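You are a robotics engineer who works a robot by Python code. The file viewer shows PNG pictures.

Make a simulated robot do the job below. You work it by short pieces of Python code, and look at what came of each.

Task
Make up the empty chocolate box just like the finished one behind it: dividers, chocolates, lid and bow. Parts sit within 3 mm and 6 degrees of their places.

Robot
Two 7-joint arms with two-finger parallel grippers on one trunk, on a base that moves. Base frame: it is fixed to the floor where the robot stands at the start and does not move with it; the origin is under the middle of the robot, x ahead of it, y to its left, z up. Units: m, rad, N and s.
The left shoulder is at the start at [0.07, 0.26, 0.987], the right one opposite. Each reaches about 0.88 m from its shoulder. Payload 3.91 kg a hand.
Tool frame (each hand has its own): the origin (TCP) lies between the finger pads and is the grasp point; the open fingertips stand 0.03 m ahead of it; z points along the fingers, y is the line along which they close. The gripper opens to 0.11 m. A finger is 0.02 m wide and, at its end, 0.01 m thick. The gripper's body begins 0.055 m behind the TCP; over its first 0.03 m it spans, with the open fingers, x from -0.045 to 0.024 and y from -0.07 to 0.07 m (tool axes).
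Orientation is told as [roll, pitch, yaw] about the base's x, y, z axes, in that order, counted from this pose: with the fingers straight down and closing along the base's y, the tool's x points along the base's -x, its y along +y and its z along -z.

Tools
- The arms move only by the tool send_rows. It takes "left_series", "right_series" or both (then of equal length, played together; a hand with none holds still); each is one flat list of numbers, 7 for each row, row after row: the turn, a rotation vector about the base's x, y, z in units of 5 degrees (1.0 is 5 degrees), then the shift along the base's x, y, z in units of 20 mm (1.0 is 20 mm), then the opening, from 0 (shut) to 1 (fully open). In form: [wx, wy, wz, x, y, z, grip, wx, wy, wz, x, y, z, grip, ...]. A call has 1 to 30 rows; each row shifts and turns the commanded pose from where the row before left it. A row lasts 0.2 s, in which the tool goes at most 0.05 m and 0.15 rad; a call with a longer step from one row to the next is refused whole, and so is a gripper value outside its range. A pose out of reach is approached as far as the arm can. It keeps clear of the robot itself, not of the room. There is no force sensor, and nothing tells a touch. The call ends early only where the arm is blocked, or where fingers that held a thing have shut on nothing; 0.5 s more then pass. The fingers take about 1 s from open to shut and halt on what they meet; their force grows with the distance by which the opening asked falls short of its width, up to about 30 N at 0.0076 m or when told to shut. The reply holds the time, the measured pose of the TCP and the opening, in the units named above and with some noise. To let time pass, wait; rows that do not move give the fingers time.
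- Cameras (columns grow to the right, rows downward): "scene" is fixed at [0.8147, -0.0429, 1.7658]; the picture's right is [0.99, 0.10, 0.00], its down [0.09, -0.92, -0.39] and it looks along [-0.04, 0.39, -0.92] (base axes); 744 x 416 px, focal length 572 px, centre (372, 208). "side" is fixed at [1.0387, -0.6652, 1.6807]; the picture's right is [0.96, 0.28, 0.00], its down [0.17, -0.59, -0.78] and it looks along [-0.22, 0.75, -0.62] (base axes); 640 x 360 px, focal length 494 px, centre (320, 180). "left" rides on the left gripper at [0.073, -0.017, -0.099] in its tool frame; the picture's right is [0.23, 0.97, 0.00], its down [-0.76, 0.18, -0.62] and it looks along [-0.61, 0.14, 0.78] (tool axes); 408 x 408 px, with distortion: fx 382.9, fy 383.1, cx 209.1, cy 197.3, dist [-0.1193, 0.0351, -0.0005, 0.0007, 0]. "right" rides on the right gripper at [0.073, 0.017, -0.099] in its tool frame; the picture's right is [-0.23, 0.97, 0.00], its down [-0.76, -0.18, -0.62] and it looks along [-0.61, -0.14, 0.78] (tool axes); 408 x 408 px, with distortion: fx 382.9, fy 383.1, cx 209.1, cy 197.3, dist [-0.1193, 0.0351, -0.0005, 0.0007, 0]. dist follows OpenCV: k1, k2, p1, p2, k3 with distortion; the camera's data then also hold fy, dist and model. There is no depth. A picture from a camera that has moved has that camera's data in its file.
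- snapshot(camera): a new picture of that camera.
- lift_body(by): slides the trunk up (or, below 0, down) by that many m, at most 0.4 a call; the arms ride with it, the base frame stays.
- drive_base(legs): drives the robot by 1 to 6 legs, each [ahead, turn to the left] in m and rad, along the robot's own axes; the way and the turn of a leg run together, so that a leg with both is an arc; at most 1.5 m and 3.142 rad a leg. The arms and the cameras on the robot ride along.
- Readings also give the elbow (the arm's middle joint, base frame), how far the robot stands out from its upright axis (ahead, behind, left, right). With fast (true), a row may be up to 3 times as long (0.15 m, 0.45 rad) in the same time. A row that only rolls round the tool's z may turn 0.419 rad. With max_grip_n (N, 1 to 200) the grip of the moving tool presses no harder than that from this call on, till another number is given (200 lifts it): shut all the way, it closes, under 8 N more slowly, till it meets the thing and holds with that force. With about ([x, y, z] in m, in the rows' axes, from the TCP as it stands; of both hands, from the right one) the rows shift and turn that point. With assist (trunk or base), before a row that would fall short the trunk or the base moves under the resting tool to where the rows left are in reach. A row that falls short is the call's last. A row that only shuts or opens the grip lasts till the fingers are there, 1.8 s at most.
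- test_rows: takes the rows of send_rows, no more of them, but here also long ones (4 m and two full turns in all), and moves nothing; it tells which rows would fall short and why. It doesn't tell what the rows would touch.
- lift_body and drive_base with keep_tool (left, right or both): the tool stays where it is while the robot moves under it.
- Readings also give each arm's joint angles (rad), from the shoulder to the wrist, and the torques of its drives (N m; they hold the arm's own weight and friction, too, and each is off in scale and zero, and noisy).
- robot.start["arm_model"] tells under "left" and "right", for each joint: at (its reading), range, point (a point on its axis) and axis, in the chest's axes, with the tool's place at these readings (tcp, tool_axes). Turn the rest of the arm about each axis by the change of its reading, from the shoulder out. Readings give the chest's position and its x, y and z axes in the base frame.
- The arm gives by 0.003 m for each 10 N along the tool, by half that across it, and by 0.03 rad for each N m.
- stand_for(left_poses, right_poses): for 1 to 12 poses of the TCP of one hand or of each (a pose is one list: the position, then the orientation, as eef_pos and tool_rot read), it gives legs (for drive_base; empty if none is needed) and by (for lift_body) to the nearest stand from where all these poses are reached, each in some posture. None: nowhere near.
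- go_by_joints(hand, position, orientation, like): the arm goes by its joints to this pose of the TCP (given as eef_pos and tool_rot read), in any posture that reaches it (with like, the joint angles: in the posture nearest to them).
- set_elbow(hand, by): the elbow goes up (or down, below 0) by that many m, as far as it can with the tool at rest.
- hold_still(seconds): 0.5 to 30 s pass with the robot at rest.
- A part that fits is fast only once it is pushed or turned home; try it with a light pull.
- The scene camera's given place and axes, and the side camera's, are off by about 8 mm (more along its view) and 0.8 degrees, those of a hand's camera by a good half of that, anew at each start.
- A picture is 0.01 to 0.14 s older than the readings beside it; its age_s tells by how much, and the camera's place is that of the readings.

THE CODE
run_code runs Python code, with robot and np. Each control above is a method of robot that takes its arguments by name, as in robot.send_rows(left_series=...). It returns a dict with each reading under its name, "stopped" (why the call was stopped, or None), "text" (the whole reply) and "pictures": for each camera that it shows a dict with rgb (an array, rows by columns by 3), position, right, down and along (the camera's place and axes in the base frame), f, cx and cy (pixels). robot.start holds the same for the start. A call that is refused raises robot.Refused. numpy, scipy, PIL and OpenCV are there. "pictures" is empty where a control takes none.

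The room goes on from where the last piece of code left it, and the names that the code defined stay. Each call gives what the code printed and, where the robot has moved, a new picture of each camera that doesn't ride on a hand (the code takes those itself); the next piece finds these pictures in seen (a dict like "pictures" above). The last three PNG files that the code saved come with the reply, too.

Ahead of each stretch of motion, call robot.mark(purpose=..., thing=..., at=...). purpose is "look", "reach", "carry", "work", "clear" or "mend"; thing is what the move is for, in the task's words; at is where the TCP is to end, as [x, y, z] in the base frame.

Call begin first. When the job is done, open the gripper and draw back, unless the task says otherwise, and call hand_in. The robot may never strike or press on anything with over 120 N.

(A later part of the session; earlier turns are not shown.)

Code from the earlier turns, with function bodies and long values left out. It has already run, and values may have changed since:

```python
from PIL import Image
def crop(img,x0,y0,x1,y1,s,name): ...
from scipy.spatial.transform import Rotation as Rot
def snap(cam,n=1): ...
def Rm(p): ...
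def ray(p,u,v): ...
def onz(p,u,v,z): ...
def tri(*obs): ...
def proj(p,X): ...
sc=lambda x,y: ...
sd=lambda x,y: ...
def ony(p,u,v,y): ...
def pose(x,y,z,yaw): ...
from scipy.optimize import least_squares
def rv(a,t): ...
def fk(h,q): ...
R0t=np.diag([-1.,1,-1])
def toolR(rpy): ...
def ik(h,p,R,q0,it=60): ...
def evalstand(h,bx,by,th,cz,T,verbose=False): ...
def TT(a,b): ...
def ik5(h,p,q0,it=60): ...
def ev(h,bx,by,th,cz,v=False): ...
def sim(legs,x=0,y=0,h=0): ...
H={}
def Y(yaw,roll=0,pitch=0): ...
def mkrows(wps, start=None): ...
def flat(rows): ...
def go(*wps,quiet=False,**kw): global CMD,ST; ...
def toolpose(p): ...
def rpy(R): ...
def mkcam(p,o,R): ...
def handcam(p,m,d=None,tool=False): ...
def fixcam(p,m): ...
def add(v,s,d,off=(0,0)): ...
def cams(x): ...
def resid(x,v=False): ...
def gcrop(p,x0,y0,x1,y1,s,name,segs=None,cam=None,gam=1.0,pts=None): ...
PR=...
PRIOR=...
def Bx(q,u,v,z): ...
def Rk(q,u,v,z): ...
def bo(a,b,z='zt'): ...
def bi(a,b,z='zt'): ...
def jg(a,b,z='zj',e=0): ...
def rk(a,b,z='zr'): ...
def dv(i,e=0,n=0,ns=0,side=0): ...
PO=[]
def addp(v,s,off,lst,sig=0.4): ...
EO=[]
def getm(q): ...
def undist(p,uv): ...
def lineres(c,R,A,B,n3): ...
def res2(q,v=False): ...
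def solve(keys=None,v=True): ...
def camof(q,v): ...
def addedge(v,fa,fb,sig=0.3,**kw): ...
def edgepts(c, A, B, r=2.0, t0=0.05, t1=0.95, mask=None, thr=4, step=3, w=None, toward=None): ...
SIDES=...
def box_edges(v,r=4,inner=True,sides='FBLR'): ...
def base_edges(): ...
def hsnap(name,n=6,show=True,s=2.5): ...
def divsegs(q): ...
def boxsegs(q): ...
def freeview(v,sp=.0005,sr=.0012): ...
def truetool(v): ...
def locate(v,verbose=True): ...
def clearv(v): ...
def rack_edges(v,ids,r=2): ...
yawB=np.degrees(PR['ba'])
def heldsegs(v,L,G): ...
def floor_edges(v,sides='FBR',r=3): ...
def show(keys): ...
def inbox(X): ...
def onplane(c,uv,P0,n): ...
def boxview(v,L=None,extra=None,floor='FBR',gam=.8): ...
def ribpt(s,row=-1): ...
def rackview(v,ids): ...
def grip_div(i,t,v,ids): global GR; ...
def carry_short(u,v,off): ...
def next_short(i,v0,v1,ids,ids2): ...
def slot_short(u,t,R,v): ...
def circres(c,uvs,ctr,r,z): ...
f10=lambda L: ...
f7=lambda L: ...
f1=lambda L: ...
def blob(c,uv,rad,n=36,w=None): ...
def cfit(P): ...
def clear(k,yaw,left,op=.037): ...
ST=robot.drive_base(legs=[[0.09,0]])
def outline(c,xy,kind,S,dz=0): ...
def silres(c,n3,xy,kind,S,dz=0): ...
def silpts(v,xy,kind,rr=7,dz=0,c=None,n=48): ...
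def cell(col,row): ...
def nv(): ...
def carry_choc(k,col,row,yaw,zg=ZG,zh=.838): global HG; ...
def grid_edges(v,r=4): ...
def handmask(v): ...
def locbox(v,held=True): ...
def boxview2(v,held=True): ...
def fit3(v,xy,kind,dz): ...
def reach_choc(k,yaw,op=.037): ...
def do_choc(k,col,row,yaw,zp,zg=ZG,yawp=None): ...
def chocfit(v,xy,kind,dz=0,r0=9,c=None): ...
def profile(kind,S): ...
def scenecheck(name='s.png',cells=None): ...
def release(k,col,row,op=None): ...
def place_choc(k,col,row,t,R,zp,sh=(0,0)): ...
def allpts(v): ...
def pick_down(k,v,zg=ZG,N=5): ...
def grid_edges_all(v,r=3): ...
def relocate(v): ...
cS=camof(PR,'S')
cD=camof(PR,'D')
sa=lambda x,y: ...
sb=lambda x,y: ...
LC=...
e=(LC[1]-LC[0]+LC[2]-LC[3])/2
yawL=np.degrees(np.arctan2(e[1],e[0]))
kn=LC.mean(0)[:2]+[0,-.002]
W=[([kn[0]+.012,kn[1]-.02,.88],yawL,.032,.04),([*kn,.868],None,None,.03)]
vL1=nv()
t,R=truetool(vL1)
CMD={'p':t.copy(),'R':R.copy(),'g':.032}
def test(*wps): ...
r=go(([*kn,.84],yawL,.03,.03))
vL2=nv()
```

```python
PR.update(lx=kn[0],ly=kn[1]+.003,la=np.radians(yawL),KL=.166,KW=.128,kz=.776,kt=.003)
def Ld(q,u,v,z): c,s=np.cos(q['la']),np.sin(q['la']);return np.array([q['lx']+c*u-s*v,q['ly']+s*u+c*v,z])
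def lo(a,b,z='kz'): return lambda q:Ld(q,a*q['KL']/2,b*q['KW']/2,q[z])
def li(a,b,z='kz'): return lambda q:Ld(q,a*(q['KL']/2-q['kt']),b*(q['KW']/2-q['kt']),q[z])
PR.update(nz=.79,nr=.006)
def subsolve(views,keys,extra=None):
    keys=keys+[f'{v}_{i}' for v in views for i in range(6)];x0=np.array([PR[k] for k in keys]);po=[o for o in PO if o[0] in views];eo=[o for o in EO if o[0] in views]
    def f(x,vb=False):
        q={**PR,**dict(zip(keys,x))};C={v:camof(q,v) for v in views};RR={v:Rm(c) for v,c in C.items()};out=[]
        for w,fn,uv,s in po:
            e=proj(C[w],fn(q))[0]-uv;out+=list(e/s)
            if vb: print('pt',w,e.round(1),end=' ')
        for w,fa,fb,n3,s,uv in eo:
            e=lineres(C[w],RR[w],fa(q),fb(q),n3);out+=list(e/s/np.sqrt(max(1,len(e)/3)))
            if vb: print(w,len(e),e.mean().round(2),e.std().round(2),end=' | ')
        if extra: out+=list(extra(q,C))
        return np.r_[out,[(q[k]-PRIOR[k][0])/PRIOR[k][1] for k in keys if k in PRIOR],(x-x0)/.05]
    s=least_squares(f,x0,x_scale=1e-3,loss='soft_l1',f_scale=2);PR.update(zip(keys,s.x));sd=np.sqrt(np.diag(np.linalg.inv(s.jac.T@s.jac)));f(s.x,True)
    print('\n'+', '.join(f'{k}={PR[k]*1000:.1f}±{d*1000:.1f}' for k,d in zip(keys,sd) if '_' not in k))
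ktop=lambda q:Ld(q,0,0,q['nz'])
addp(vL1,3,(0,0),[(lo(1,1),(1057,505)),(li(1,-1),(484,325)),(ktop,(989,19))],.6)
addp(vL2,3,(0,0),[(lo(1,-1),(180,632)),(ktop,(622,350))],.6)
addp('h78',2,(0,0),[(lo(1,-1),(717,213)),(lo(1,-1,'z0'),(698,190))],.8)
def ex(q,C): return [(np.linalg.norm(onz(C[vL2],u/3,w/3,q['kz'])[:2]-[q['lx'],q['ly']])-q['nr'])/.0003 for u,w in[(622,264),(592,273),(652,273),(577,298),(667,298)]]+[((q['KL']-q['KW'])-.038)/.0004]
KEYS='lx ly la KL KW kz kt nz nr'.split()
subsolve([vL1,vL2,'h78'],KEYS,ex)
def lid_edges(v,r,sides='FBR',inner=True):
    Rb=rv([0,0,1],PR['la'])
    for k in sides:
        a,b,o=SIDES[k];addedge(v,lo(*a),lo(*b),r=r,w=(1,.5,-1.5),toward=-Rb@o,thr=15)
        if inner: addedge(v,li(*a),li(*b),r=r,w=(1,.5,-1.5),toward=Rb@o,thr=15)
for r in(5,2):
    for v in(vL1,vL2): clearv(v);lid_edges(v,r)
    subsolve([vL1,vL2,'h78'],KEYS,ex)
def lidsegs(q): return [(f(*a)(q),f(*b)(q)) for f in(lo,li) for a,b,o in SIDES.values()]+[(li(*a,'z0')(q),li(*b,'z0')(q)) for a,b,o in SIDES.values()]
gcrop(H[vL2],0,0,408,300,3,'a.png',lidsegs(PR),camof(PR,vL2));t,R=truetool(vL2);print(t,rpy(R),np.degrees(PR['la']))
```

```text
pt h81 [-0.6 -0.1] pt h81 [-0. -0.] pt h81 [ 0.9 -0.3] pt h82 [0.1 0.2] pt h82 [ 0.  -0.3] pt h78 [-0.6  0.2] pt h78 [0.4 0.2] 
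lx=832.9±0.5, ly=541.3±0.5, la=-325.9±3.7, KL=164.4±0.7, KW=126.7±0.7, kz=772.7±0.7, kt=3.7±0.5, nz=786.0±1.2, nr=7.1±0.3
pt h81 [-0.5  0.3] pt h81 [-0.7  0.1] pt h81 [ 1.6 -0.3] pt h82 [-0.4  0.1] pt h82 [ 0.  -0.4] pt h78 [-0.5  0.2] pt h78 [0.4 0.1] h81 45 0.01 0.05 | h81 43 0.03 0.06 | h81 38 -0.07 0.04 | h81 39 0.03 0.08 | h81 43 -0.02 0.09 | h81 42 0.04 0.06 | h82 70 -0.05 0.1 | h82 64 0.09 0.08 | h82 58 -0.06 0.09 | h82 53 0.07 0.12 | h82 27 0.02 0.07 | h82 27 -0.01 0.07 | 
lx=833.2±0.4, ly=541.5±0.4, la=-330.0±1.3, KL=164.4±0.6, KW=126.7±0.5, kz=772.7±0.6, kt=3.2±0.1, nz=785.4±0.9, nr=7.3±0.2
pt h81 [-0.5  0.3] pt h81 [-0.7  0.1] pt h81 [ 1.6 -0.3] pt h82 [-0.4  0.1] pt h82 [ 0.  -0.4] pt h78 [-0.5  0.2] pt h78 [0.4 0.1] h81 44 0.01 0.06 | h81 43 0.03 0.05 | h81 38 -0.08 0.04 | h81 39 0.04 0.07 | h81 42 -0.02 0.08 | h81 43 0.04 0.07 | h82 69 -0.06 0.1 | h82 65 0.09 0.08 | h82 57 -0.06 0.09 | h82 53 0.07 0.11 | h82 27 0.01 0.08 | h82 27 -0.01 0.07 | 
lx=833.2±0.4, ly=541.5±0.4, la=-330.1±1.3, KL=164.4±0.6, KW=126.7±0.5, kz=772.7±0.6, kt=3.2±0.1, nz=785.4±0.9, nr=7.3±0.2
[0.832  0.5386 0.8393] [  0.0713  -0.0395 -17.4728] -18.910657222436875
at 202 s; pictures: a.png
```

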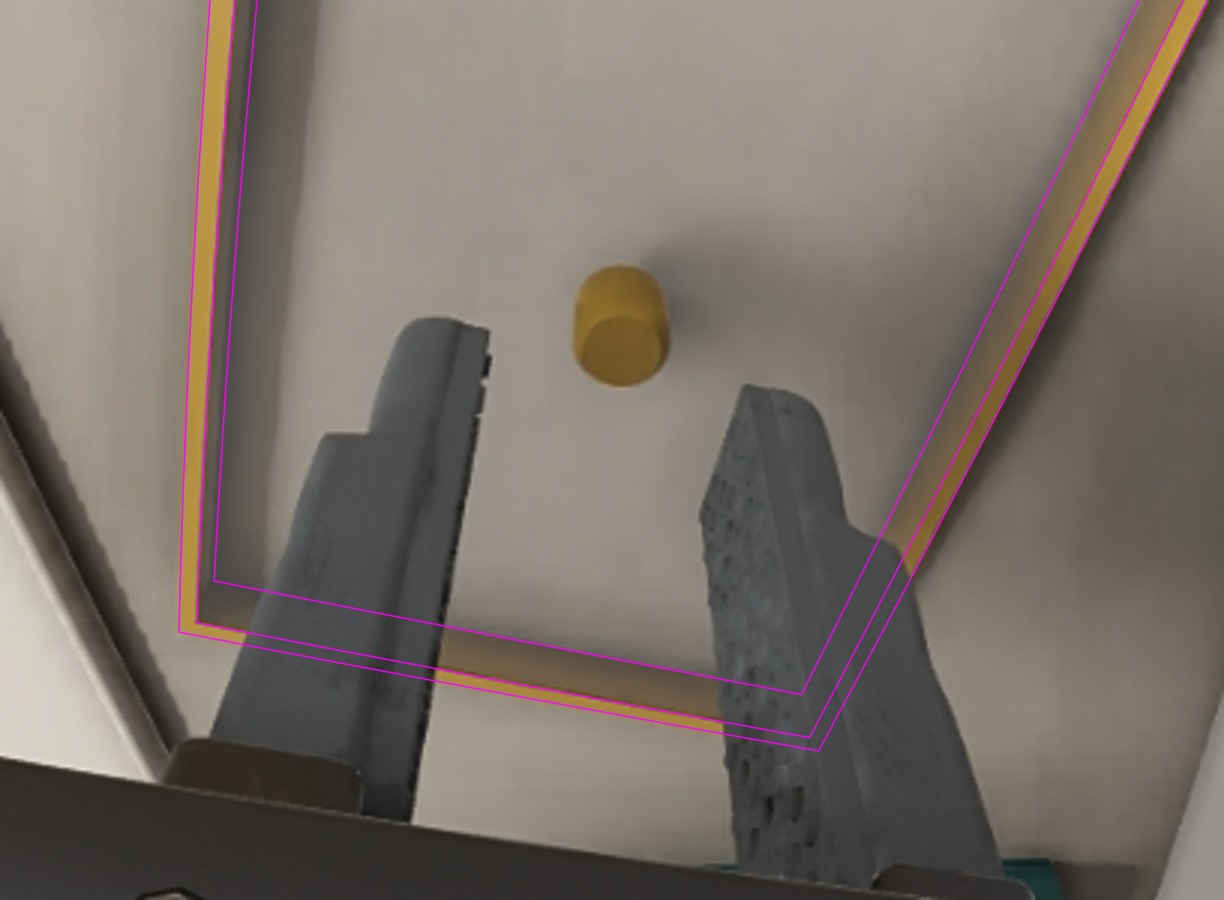

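```python
p0=CMD['p'];d=np.array([PR['lx'],PR['ly'],.8058])-t;Rn=Y(np.degrees(PR['la']))@R.T@CMD['R']
W=[(p0+[d[0],d[1],-.015],Rn,None,.015),(p0+d,None,.026,.009)]
assert test(*W)
go(*W,(None,None,0),max_grip_n=25)
vL3=nv();hsnap(vL3,show=False);freeview(vL3)
def lid_in_tool(v,x0,free=(0,1,2,3,4,5),r0=5,sides='FBR'):
    # pose of the lid's top centre in the tool frame; lid axes = tool axes of the home pose
    c=handcam(H[v],getm(PR)[:6],tool=True);mask=handmask(v);x=np.array(x0,float);x0=x.copy();Rc=Rm(c)
    def Pt(x,a,b,i): return x[:3]+Rot.from_rotvec(x[3:]).as_matrix()@R0t@np.array([a*(PR['KL']/2-i*PR['kt']),b*(PR['KW']/2-i*PR['kt']),0])
    for r in(r0,2):
        E=[]
        for k in sides:
            a,b,o=SIDES[k]
            for i in(0,1):
                u=edgepts(c,Pt(x,*a,i),Pt(x,*b,i),r=r,w=(1,.5,-1.5),toward=(2*i-1)*R0t@o,thr=12,mask=mask,t0=.01,t1=.99)
                if len(u)>4: E.append((k,a,b,i,undist(c,u)))
        f=lambda x:np.r_[np.concatenate([lineres(c,Rc,Pt(x,*a,i),Pt(x,*b,i),n3)/.2/np.sqrt(max(1,len(n3)/6)) for k,a,b,i,n3 in E]),(x-x0)/[.0005,.001,.001,.01,.01,.02]]
        x=least_squares(f,x,x_scale=1e-3,loss='soft_l1').x
    print('lid in tool mm',(x[:3]*1000).round(2),'deg',np.degrees(x[3:]).round(2),[(k,i,len(n3),lineres(c,Rc,Pt(x,*a,i),Pt(x,*b,i),n3).mean().round(2)) for k,a,b,i,n3 in E])
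    return x,[(Pt(x,*a,i),Pt(x,*b,i)) for a,b,o in SIDES.values() for i in(0,1)],c
t,R=truetool(vL3);x0=np.r_[R.T@(Ld(PR,0,0,PR['kz'])-t),0,0,0];print(x0)
LX,sg,c=lid_in_tool(vL3,x0)
gcrop(H[vL3],0,0,408,320,3,'a.png',sg,c,gam=.8);
```

```text
every row is in reach
t 204.1 pos [0.8335, 0.5405, 0.8057] err mm [-0.2 -0.5 -0.8] rot [ -0.17   0.   -19.6 ] open 0.013 q [1.606, 1.546, -1.995, 1.344, -1.19, 0.089, 0.871] tq [8.18, -0.65, 6.07, -0.06, 0.06, -0.14, 0.04] cz 1.1685
h83 settle 1 tool [0.8338 0.5399 0.8046] [ -0.1   -0.1  -19.54] vs cmd mm [ 0.1 -1.2 -1.9]
[0.0009 0.0011 0.0324 0.     0.     0.    ]
lid in tool mm [-0.13  0.15 33.47] deg [-0.23 -0.02 -0.54] [('F', 0, 103, np.float64(-0.06)), ('F', 1, 100, np.float64(0.05)), ('B', 0, 64, np.float64(-0.05)), ('B', 1, 62, np.float64(0.06)), ('R', 1, 11, np.float64(0.01))]
at 204 s; pictures: scene, side, a.png
```

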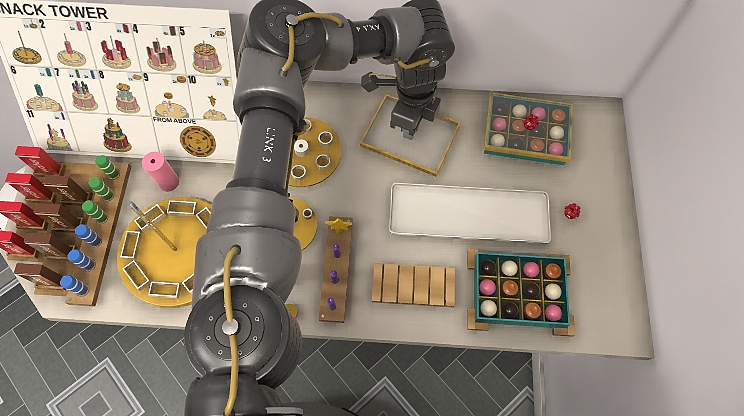

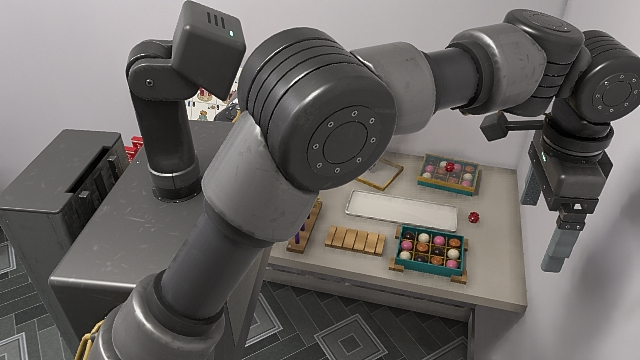

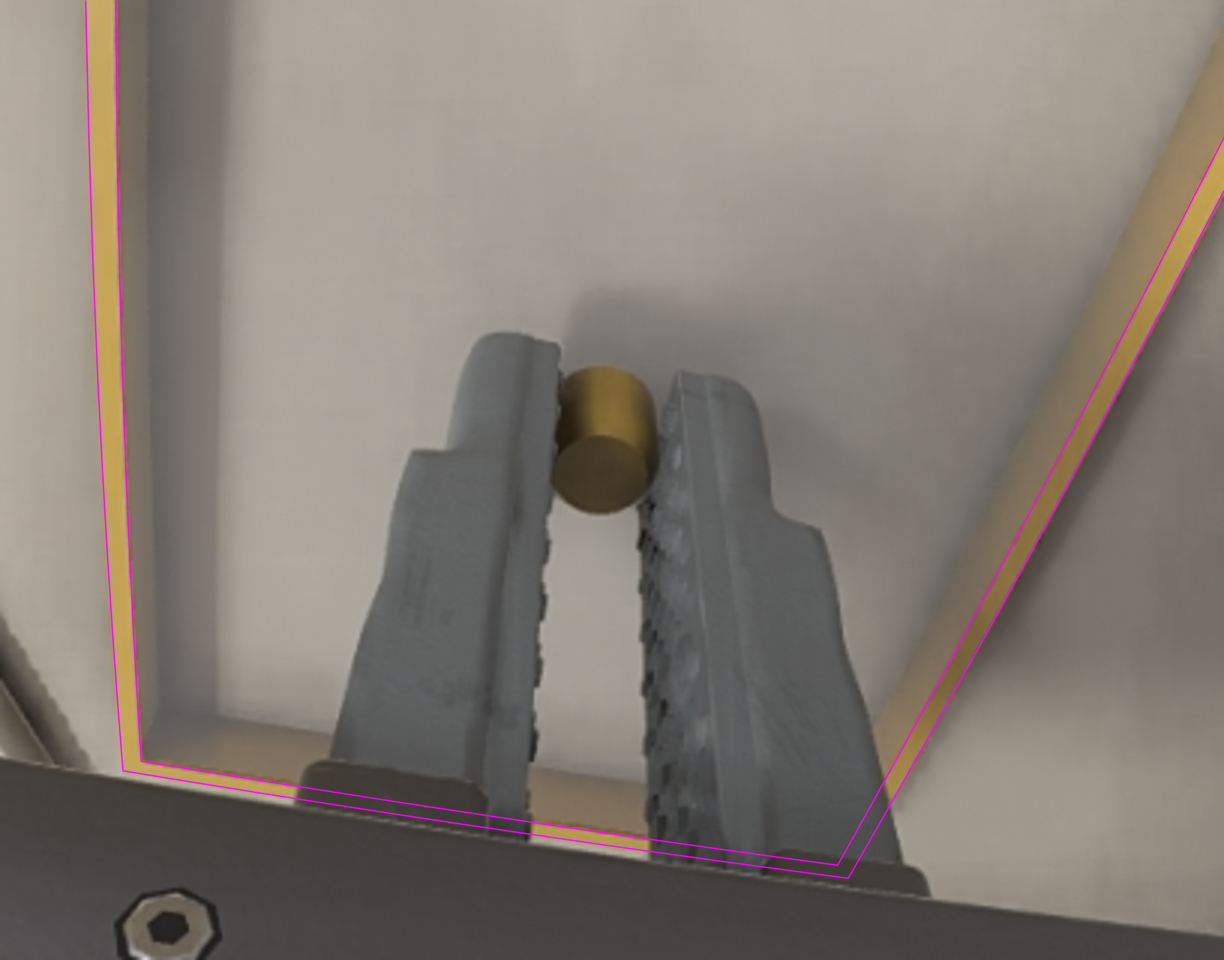

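```python
p0=CMD['p'];tg=np.array([PR['bx'],PR['by']+.0005,.8415]);robot.mark(purpose='carry',thing='lid',at=[tg[0],tg[1],.826])
yw=yawB-.54
W=[(p0+[0,0,.012],None,None,.008),(p0+[.002,-.004,.032],None,None,.02),([.848,.515,.85],None,None,.02),([tg[0]-.01,tg[1]+.014,.853],yw,None,.03),(tg,None,None,.01)]
assert test(*W)
go(*W)
vL4=nv();hsnap(vL4,show=False);freeview(vL4)
LX,sg,c=lid_in_tool(vL4,LX)
gcrop(H[vL4],0,0,408,320,3.4,'a.png',boxsegs(PR),camof(PR,vL4),gam=.8);
```

```text
every row is in reach
t 208.6 pos [1.0512, 0.2397, 0.841] err mm [ 1.2  0.4 -0.5] rot [0.11 0.06 1.09] open 0.013 q [1.658, 0.934, -1.941, 1.873, -1.271, -0.038, 2.34] tq [19.86, -0.85, 6.65, 1.03, 0.12, 0.02, 0.01] cz 1.1684
h84 settle 1 tool [1.0501 0.2392 0.8407] [ 0.18 -0.01  1.24] vs cmd mm [ 0.1 -0.2 -0.8]
lid in tool mm [-0.43  0.08 33.49] deg [-0.37 -0.   -0.55] [('F', 0, 102, np.float64(-0.05)), ('F', 1, 100, np.float64(0.04)), ('B', 0, 64, np.float64(-0.03)), ('B', 1, 64, np.float64(0.03)), ('R', 1, 6, np.float64(0.0))]
at 209 s; pictures: scene, side, a.png
```

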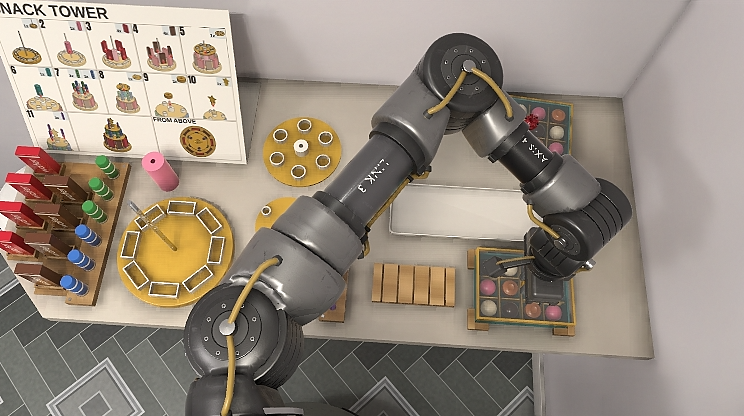

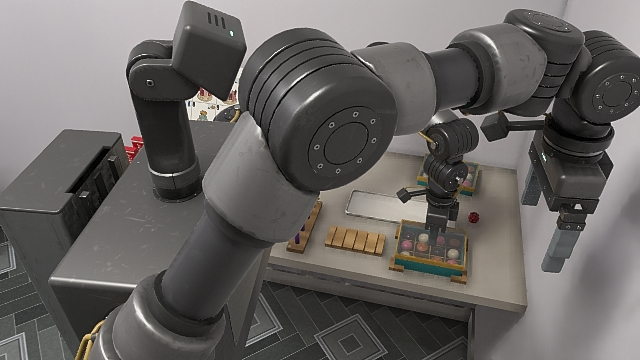

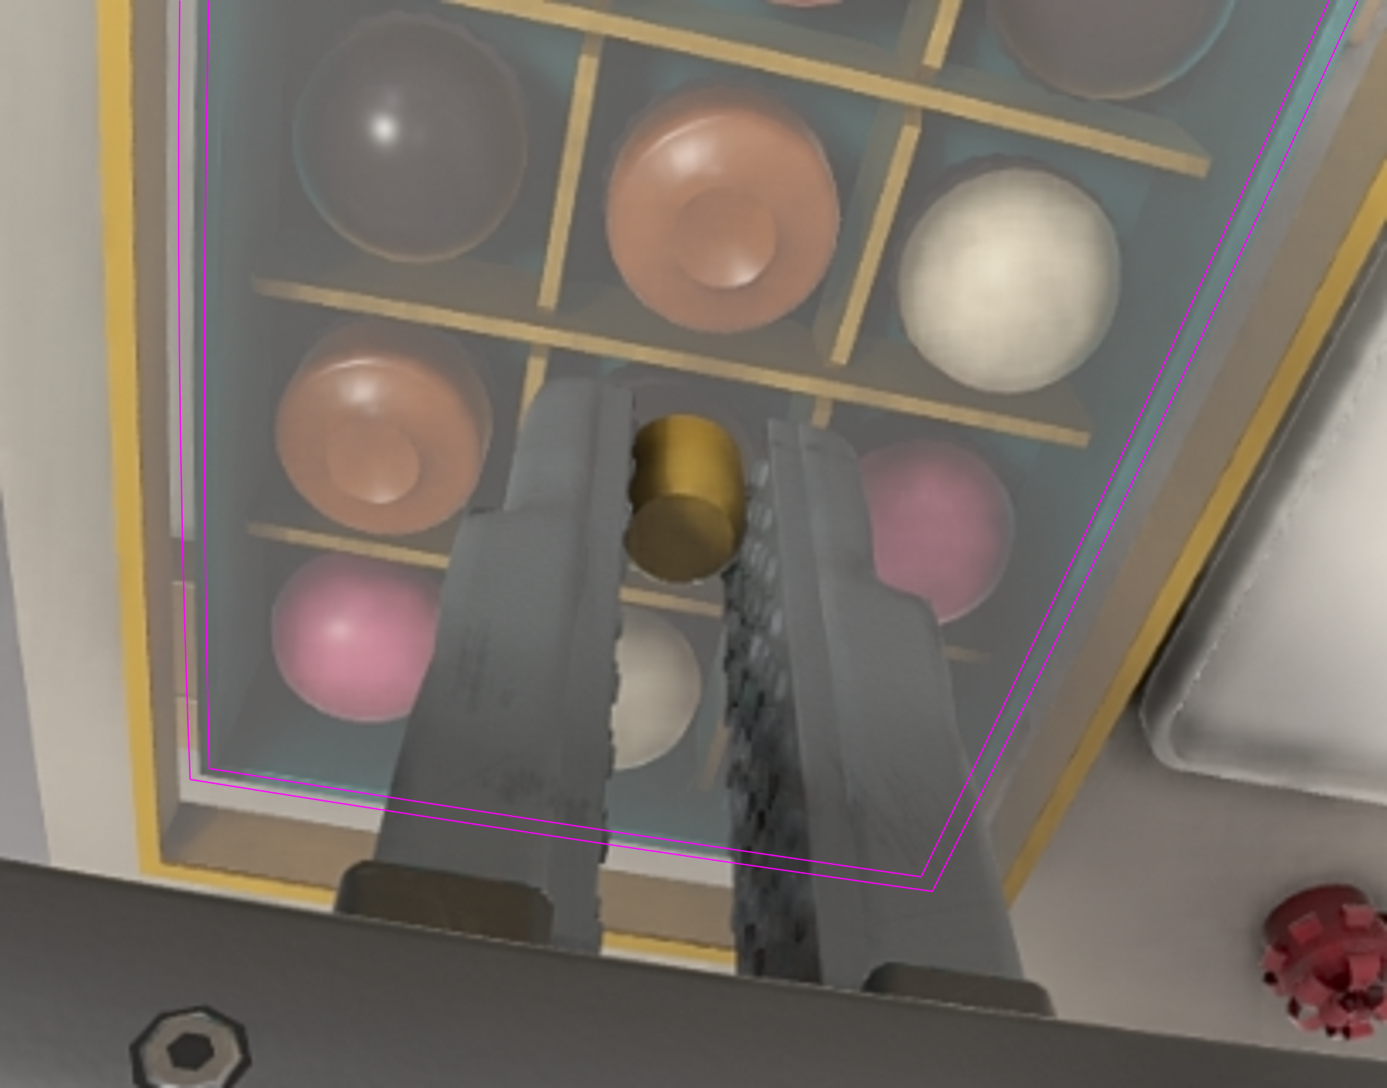

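```python
def locate_glass(v,r0=6):
    for i,s in((0,.0015),(1,.0015),(5,.006)): PRIOR[f'{v}_{i}']=(PRIOR[f'{v}_{i}'][0],s)
    for r in(r0,2,1.5):
        clearv(v);grid_edges_all(v,r)
        for k,t0,t1 in(('F',.03,.8),('R',.02,.6),('B',.03,.8)):
            a,b,o=SIDES[k]
            if k!='B' or r<3: addedge(v,bo(*a),bo(*b),r=r,w=(1,0,0) if k!='B' else (1,-1,0),toward=o,t0=t0,t1=t1,thr=4,step=2)
            if r<3: addedge(v,bi(*a),bi(*b),r=r,w=(0,1,0),toward=o,thr=4,t0=t0,t1=t1)
        t,R=locate(v,r==1.5)
    return t,R
def lidoff(t,R,LX):
    C=t+R@LX[:3];Rl=R@Rot.from_rotvec(LX[3:]).as_matrix()@R0t;e=np.degrees(Rot.from_matrix(rv([0,0,1],-PR['ba'])@Rl).as_euler('xyz'))
    print('lid in box mm',(inbox(C)*1000).round(2),'deg',e.round(2));return C,Rl
t,R=locate_glass(vL4);C,Rl=lidoff(t,R,LX)
gcrop(H[vL4],0,0,408,320,3.4,'a.png',boxsegs(PR),camof(PR,vL4),gam=.8)
print(onplane(c,(681/3.4,537/3.4),np.array([0,0,LX[2]-(PR['nz']-PR['kz'])]),np.array([0,0,1.]))*1000)
```

```text
edges [(9, 0.19), (8, 0.11), (7, -0.43), (9, -0.37), (7, -0.29), (12, 0.08), (21, -0.91), (9, 1.38), (18, 0.08), (9, 0.24), (8, 0.26), (8, -0.24), (9, -0.21), (7, -0.14), (22, 0.13), (20, -0.92), (7, 1.41), (13, 0.16), (95, -0.11), (14, 0.1), (12, -0.0), (7, -0.05), (105, 0.16), (71, -0.08)]
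h84 true tool [1.0507 0.2382 0.8419] [0.14 0.02 1.27] vs cmd [ 0.7 -1.2  0.4] vs prior [ 0.  -1.3  1.1 -0.2 -0.1  1.7]
lid in box mm [  1.08  -0.56 808.43] deg [ 0.51  0.01 -0.11]
[-0.5144  0.2444 20.8169]
at 209 s; pictures: a.png
```

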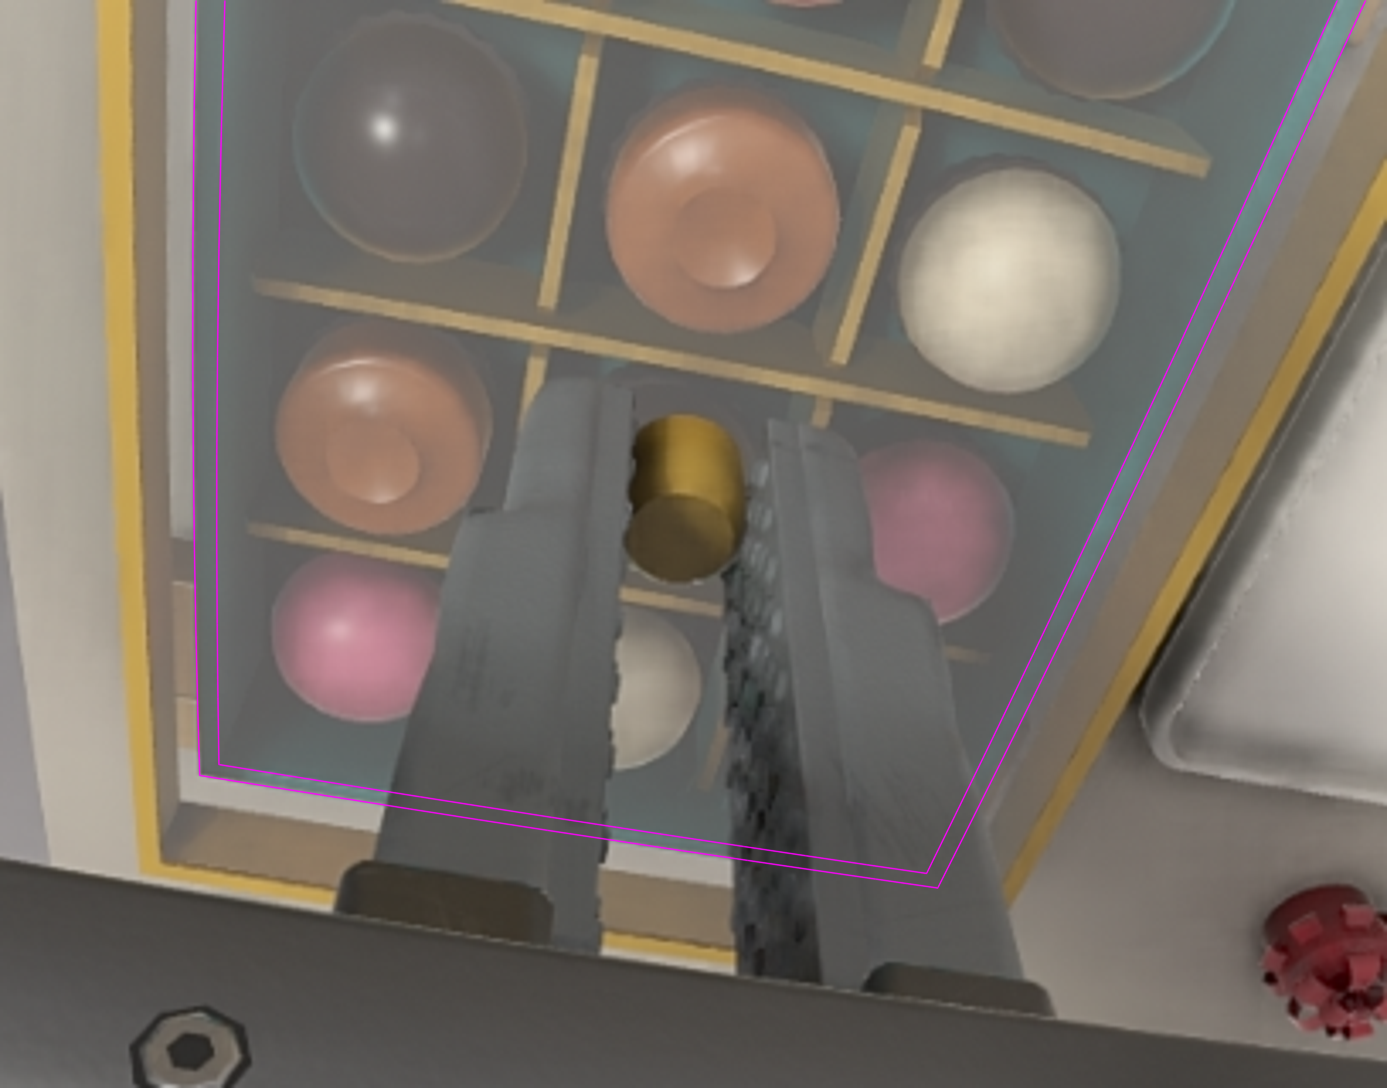

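```python
dR=Rot.from_euler('xyz',[-.4,0,.11],degrees=True).as_matrix()
tn=np.array([PR['bx'],PR['by'],C[2]-.004])-dR@(C-t);print(tn-t)
go((CMD['p']+tn-t,dR@CMD['R'],None,.0025))
v=nv();hsnap(v,show=False);freeview(v);PR[f'{v}_1']-=.0012;LX,sg,c=lid_in_tool(v,LX);t,R=locate_glass(v);C,Rl=lidoff(t,R,LX)
gcrop(H[v],0,0,408,320,3.2,'a.png',boxsegs(PR),camof(PR,v),gam=.8);
```

```text
[-0.0011  0.0008 -0.004 ]
t 209.3 pos [1.0489, 0.2406, 0.8387] err mm [0.  0.5 1.2] rot [-0.4   0.06  1.2 ] open 0.013 q [1.651, 0.941, -1.939, 1.868, -1.26, -0.038, 2.33] tq [18.97, 0.06, 7.1, 1.34, 0.15, 0.11, 0.02] cz 1.1684
h85 settle 1 tool [1.0486 0.2395 0.8372] [-0.47  0.03  1.3 ] vs cmd mm [-0.3 -0.6 -0.3]
lid in tool mm [-0.43 -0.05 33.56] deg [-0.63 -0.01 -0.55] [('F', 0, 102, np.float64(-0.03)), ('F', 1, 100, np.float64(0.03)), ('B', 0, 63, np.float64(-0.01)), ('B', 1, 64, np.float64(0.01))]
edges [(9, -0.17), (8, 0.13), (10, -0.65), (9, -0.56), (7, -0.4), (22, 0.46), (21, -0.61), (9, 0.01), (8, 0.0), (10, -0.49), (9, -0.38), (7, -0.3), (22, 0.41), (21, -0.67), (100, -0.23), (3, 0.53), (11, 0.04), (5, 0.01), (93, 0.17), (62, -0.03)]
h85 true tool [1.0497 0.2395 0.8386] [-0.43  0.03  1.29] vs cmd [ 0.9 -0.6  1.1] vs prior [ 1.  -0.6  0.6  0.2 -0.2  0.6]
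lid in box mm [  0.19   0.32 805.05] deg [ 0.2   0.02 -0.09]
at 209 s; pictures: scene, side, a.png
```

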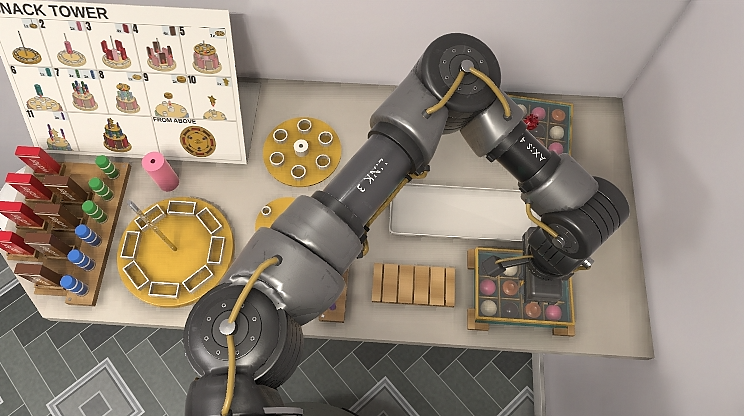

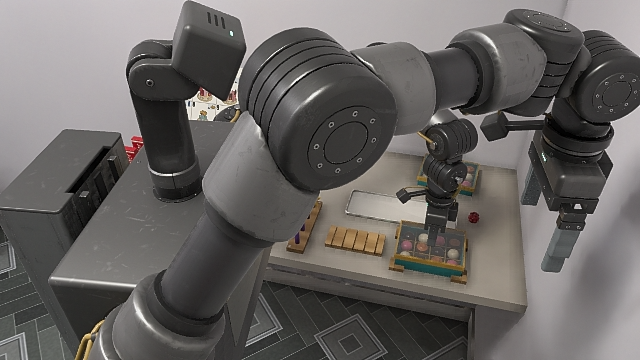

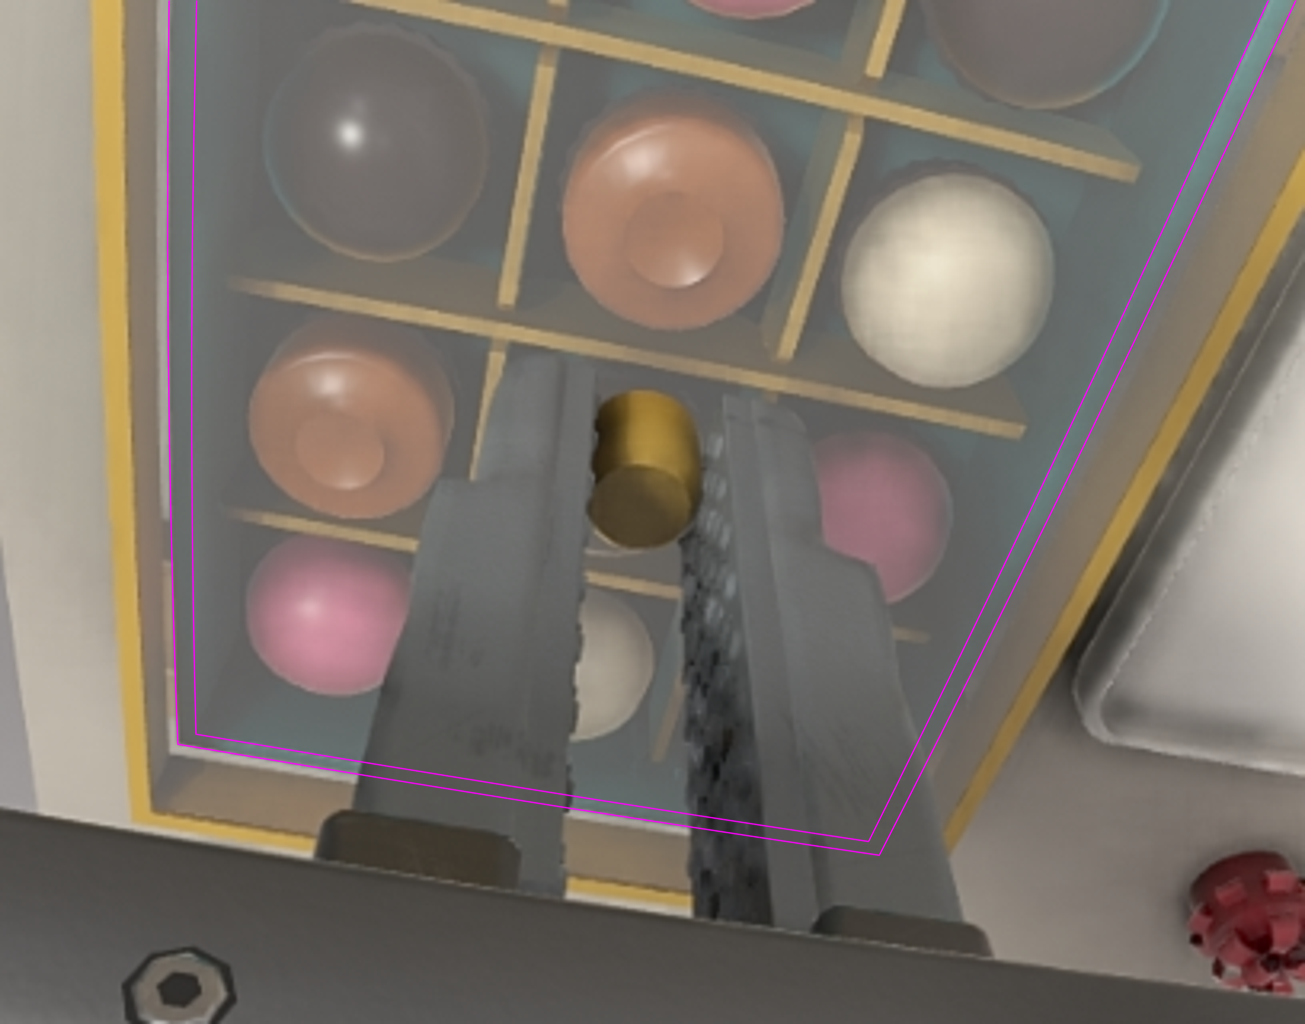

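```python
go((CMD['p']+[-.0002,-.0003,-.009],None,None,.003))
v=nv();hsnap(v,show=False);freeview(v);PR[f'{v}_1']-=.001;LX,sg,c=lid_in_tool(v,LX);t,R=locate_glass(v,4);C,Rl=lidoff(t,R,LX)
gcrop(H[v],0,0,408,320,3.2,'a.png',boxsegs(PR),camof(PR,v),gam=.8);
```

```text
t 210.5 pos [1.0489, 0.2397, 0.8274] err mm [ 0.2 -0.1 -1.1] rot [-0.4   0.06  1.2 ] open 0.013 q [1.627, 0.937, -1.943, 1.859, -1.243, -0.054, 2.323] tq [19.17, -0.2, 6.66, 1.36, 0.06, 0.02, 0.06] cz 1.1684
h86 settle 1 tool [1.0497 0.2395 0.8278] [-0.39 -0.    1.1 ] vs cmd mm [ 1.  -0.3 -0.7]
lid in tool mm [-0.43 -0.05 33.57] deg [-0.6  -0.03 -0.55] [('F', 0, 102, np.float64(-0.01)), ('F', 1, 100, np.float64(0.01)), ('B', 0, 63, np.float64(0.02)), ('B', 1, 64, np.float64(-0.02))]
edges [(10, -1.23), (7, 0.12), (10, -0.12), (9, 0.74), (5, 1.57), (24, -0.08), (23, 0.91), (8, -0.6), (10, -0.87), (5, 0.13), (10, 0.25), (9, 1.1), (24, -0.3), (22, 0.7), (7, -0.81), (5, 0.68), (29, -0.49), (6, -0.04), (45, -0.15)]
h86 true tool [1.0504 0.2384 0.8255] [-0.42 -0.02  0.21] vs cmd [ 1.7 -1.4 -3. ] vs prior [  1.1  -1.2  -2.1  -0.5  -0.8 -16.4]
lid in box mm [  0.78  -0.74 791.93] deg [ 0.18 -0.05 -1.16]
at 210 s; pictures: scene, side, a.png
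```

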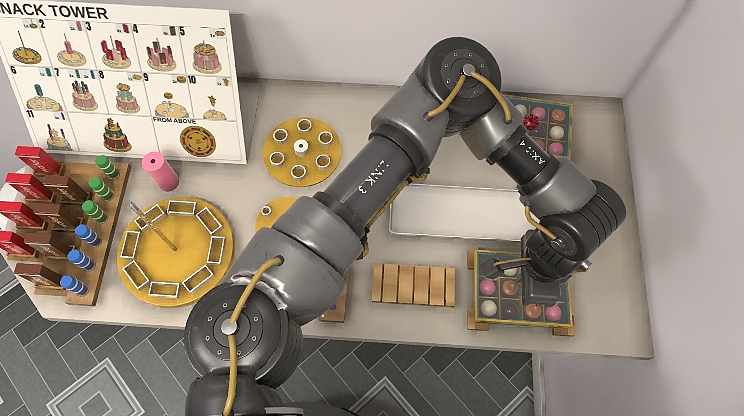

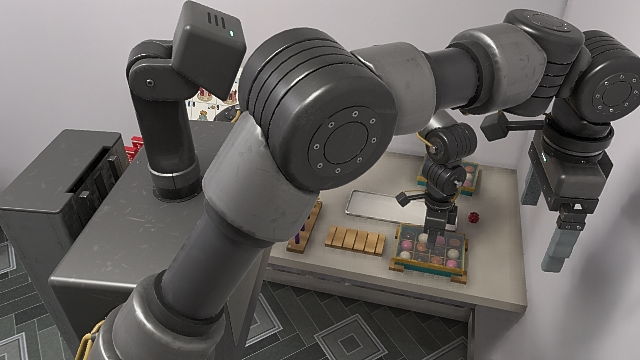

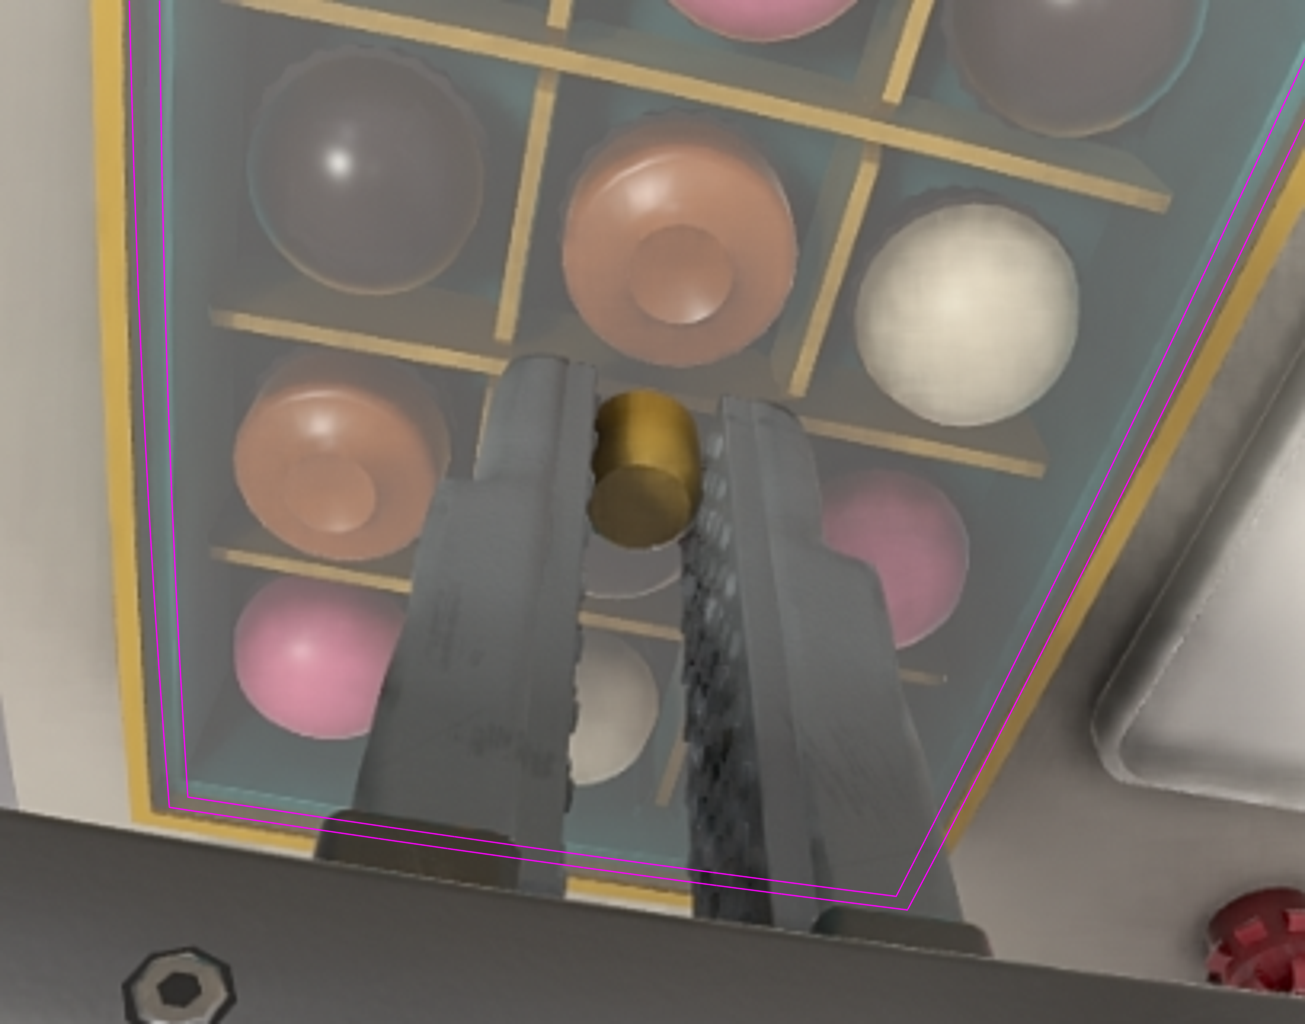

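```python
clearv(v)
def locate_grid(v,r0=4):
    for i,s in((0,.0012),(1,.0012),(5,.002)): PRIOR[f'{v}_{i}']=(PRIOR[f'{v}_{i}'][0],s)
    for r in(r0,2,1.5):
        clearv(v);grid_edges_all(v,r)
        if r<3:
            for k,t0,t1 in(('F',.03,.8),('R',.02,.6),('B',.03,.8)):
                a,b,o=SIDES[k];addedge(v,bi(*a),bi(*b),r=r,w=(-.3,1,0),toward=o,thr=3,t0=t0,t1=t1)
        t,R=locate(v,r==1.5)
    return t,R
robot.mark(purpose='work',thing='lid',at=list(CMD['p']+[0,0,-.004]))
go((CMD['p']+[0,0,-.0068],None,None,.0023))
v=nv();hsnap(v,show=False);freeview(v);PR[f'{v}_1']-=.0008;PR[f'{v}_0']+=.0006;PR[f'{v}_2']+=.0006
LX,sg,c=lid_in_tool(v,LX);t,R=locate_grid(v,5);C,Rl=lidoff(t,R,LX)
gcrop(H[v],0,0,408,320,3.2,'a.png',gam=.8);
```

```text
t 211.4 pos [1.0484, 0.2399, 0.8236] err mm [-0.3  0.1  1.9] rot [-0.17 -0.11  1.2 ] open 0.013 q [1.618, 0.932, -1.943, 1.85, -1.237, -0.061, 2.32] tq [16.42, -0.86, 4.81, 1.14, 0.58, -0.08, 0.06] cz 1.1682
h87 settle 1 tool [1.0495 0.2382 0.8243] [-0.2  -0.03  1.21] vs cmd mm [ 0.8 -1.6  2.6]
lid in tool mm [-0.43 -0.08 33.6 ] deg [-0.77 -0.02 -0.54] [('F', 0, 100, np.float64(0.06)), ('F', 1, 100, np.float64(-0.03)), ('B', 0, 63, np.float64(-0.05)), ('B', 1, 64, np.float64(0.05))]
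edges [(10, -0.28), (6, -0.02), (10, -0.87), (9, -0.7), (4, -0.63), (24, 0.31), (23, -0.7), (7, 1.95), (10, -0.09), (5, 0.04), (10, -0.62), (9, -0.49), (4, -0.37), (24, 0.26), (22, -0.78), (7, 1.92), (65, 0.09), (3, -0.23), (8, 0.08)]
h87 true tool [1.0498 0.2383 0.8254] [-0.15 -0.12  1.21] vs cmd [ 1.1 -1.5  3.7] vs prior [ 0.8 -0.7  1.4  0.7 -0.8  0.1]
lid in box mm [  0.26  -0.7  791.77] deg [ 0.63 -0.14 -0.17]
at 211 s; pictures: scene, side, a.png
```

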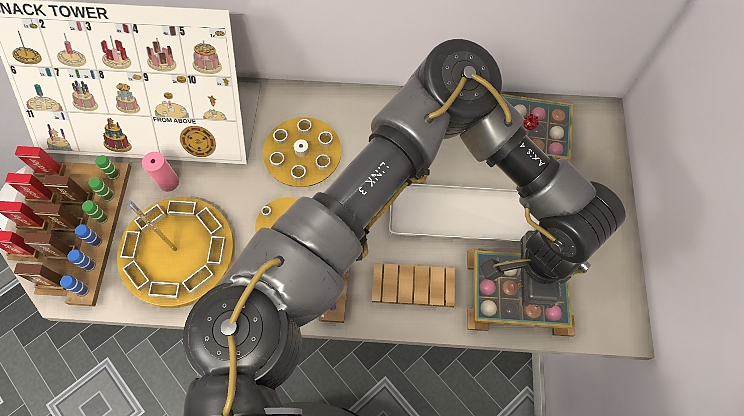

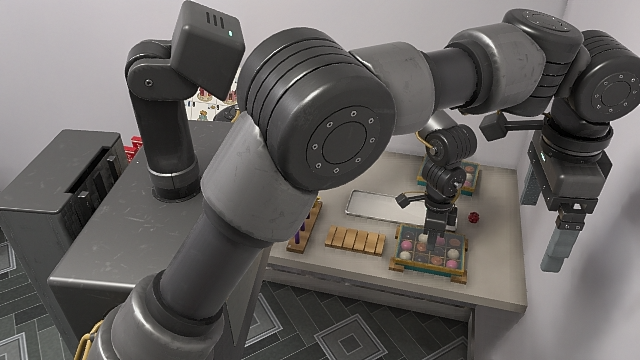

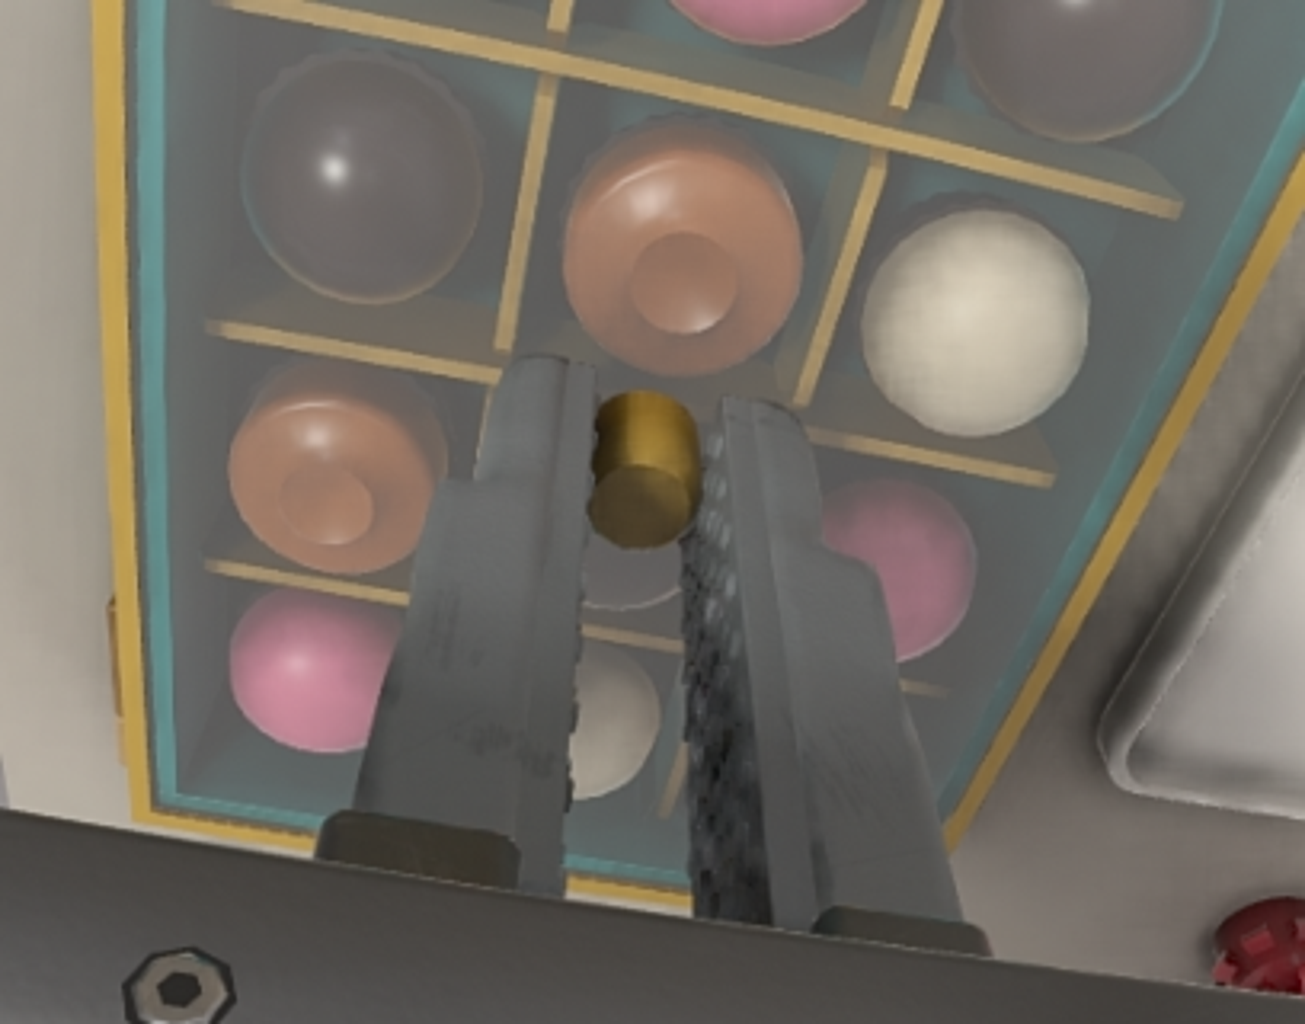

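```python
c=camof(PR,'h72');b=onz(c,763/2,394/2,PR['z0']);print(b)
Rf=rv([0,0,1],np.radians(-4));q=b+Rf@[-.0035,-.0035,0]
for uv in[(785,425),(800,447)]:
    o,d=ray(c,uv[0]/2,uv[1]/2);s=((q-o)[:2]@d[:2])/(d[:2]@d[:2]);print('finished lid corner',o+s*d)
pS=CMD['p']+[0,0,.0032]   # command at which the lid just rests
go((pS+[0,0,-.0065],None,None,.002))
v1=nv();hsnap(v1,show=False)
go((pS+[0,0,.0022],None,None,.003))
v2=nv();hsnap(v2,show=False)
Image.fromarray(np.hstack([gcrop(H[v],10,150,130,280,5,None,gam=.8) for v in('h87',v1,v2)])).save('a.png')
```

```text
[0.9827 0.5166 0.7602]
finished lid corner [0.979  0.5133 0.7789]
finished lid corner [0.9785 0.5136 0.7878]
t 212.0 pos [1.0484, 0.2398, 0.8233] err mm [-0.3 -0.   4.9] rot [-0.17 -0.11  1.2 ] open 0.013 q [1.614, 0.93, -1.941, 1.847, -1.237, -0.061, 2.316] tq [13.39, -1.87, 3.99, 0.46, 0.94, 0.03, 0.03] cz 1.1691
h88 settle 1 tool [1.0496 0.2381 0.8241] [-0.19 -0.04  1.21] vs cmd mm [ 0.9 -1.7  5.7]
t 213.0 pos [1.0491, 0.2399, 0.8271] err mm [ 0.4  0.1 -0. ] rot [-0.46  0.    1.2 ] open 0.013 q [1.646, 0.93, -1.97, 1.857, -1.227, -0.047, 2.327] tq [18.84, -0.52, 6.72, 1.03, 0.1, 0.05, -0.02] cz 1.1647
h89 settle 1 tool [1.0502 0.2392 0.8271] [-0.42 -0.05  1.21] vs cmd mm [ 1.5 -0.6  0. ]
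at 213 s; pictures: scene, side, a.png
```

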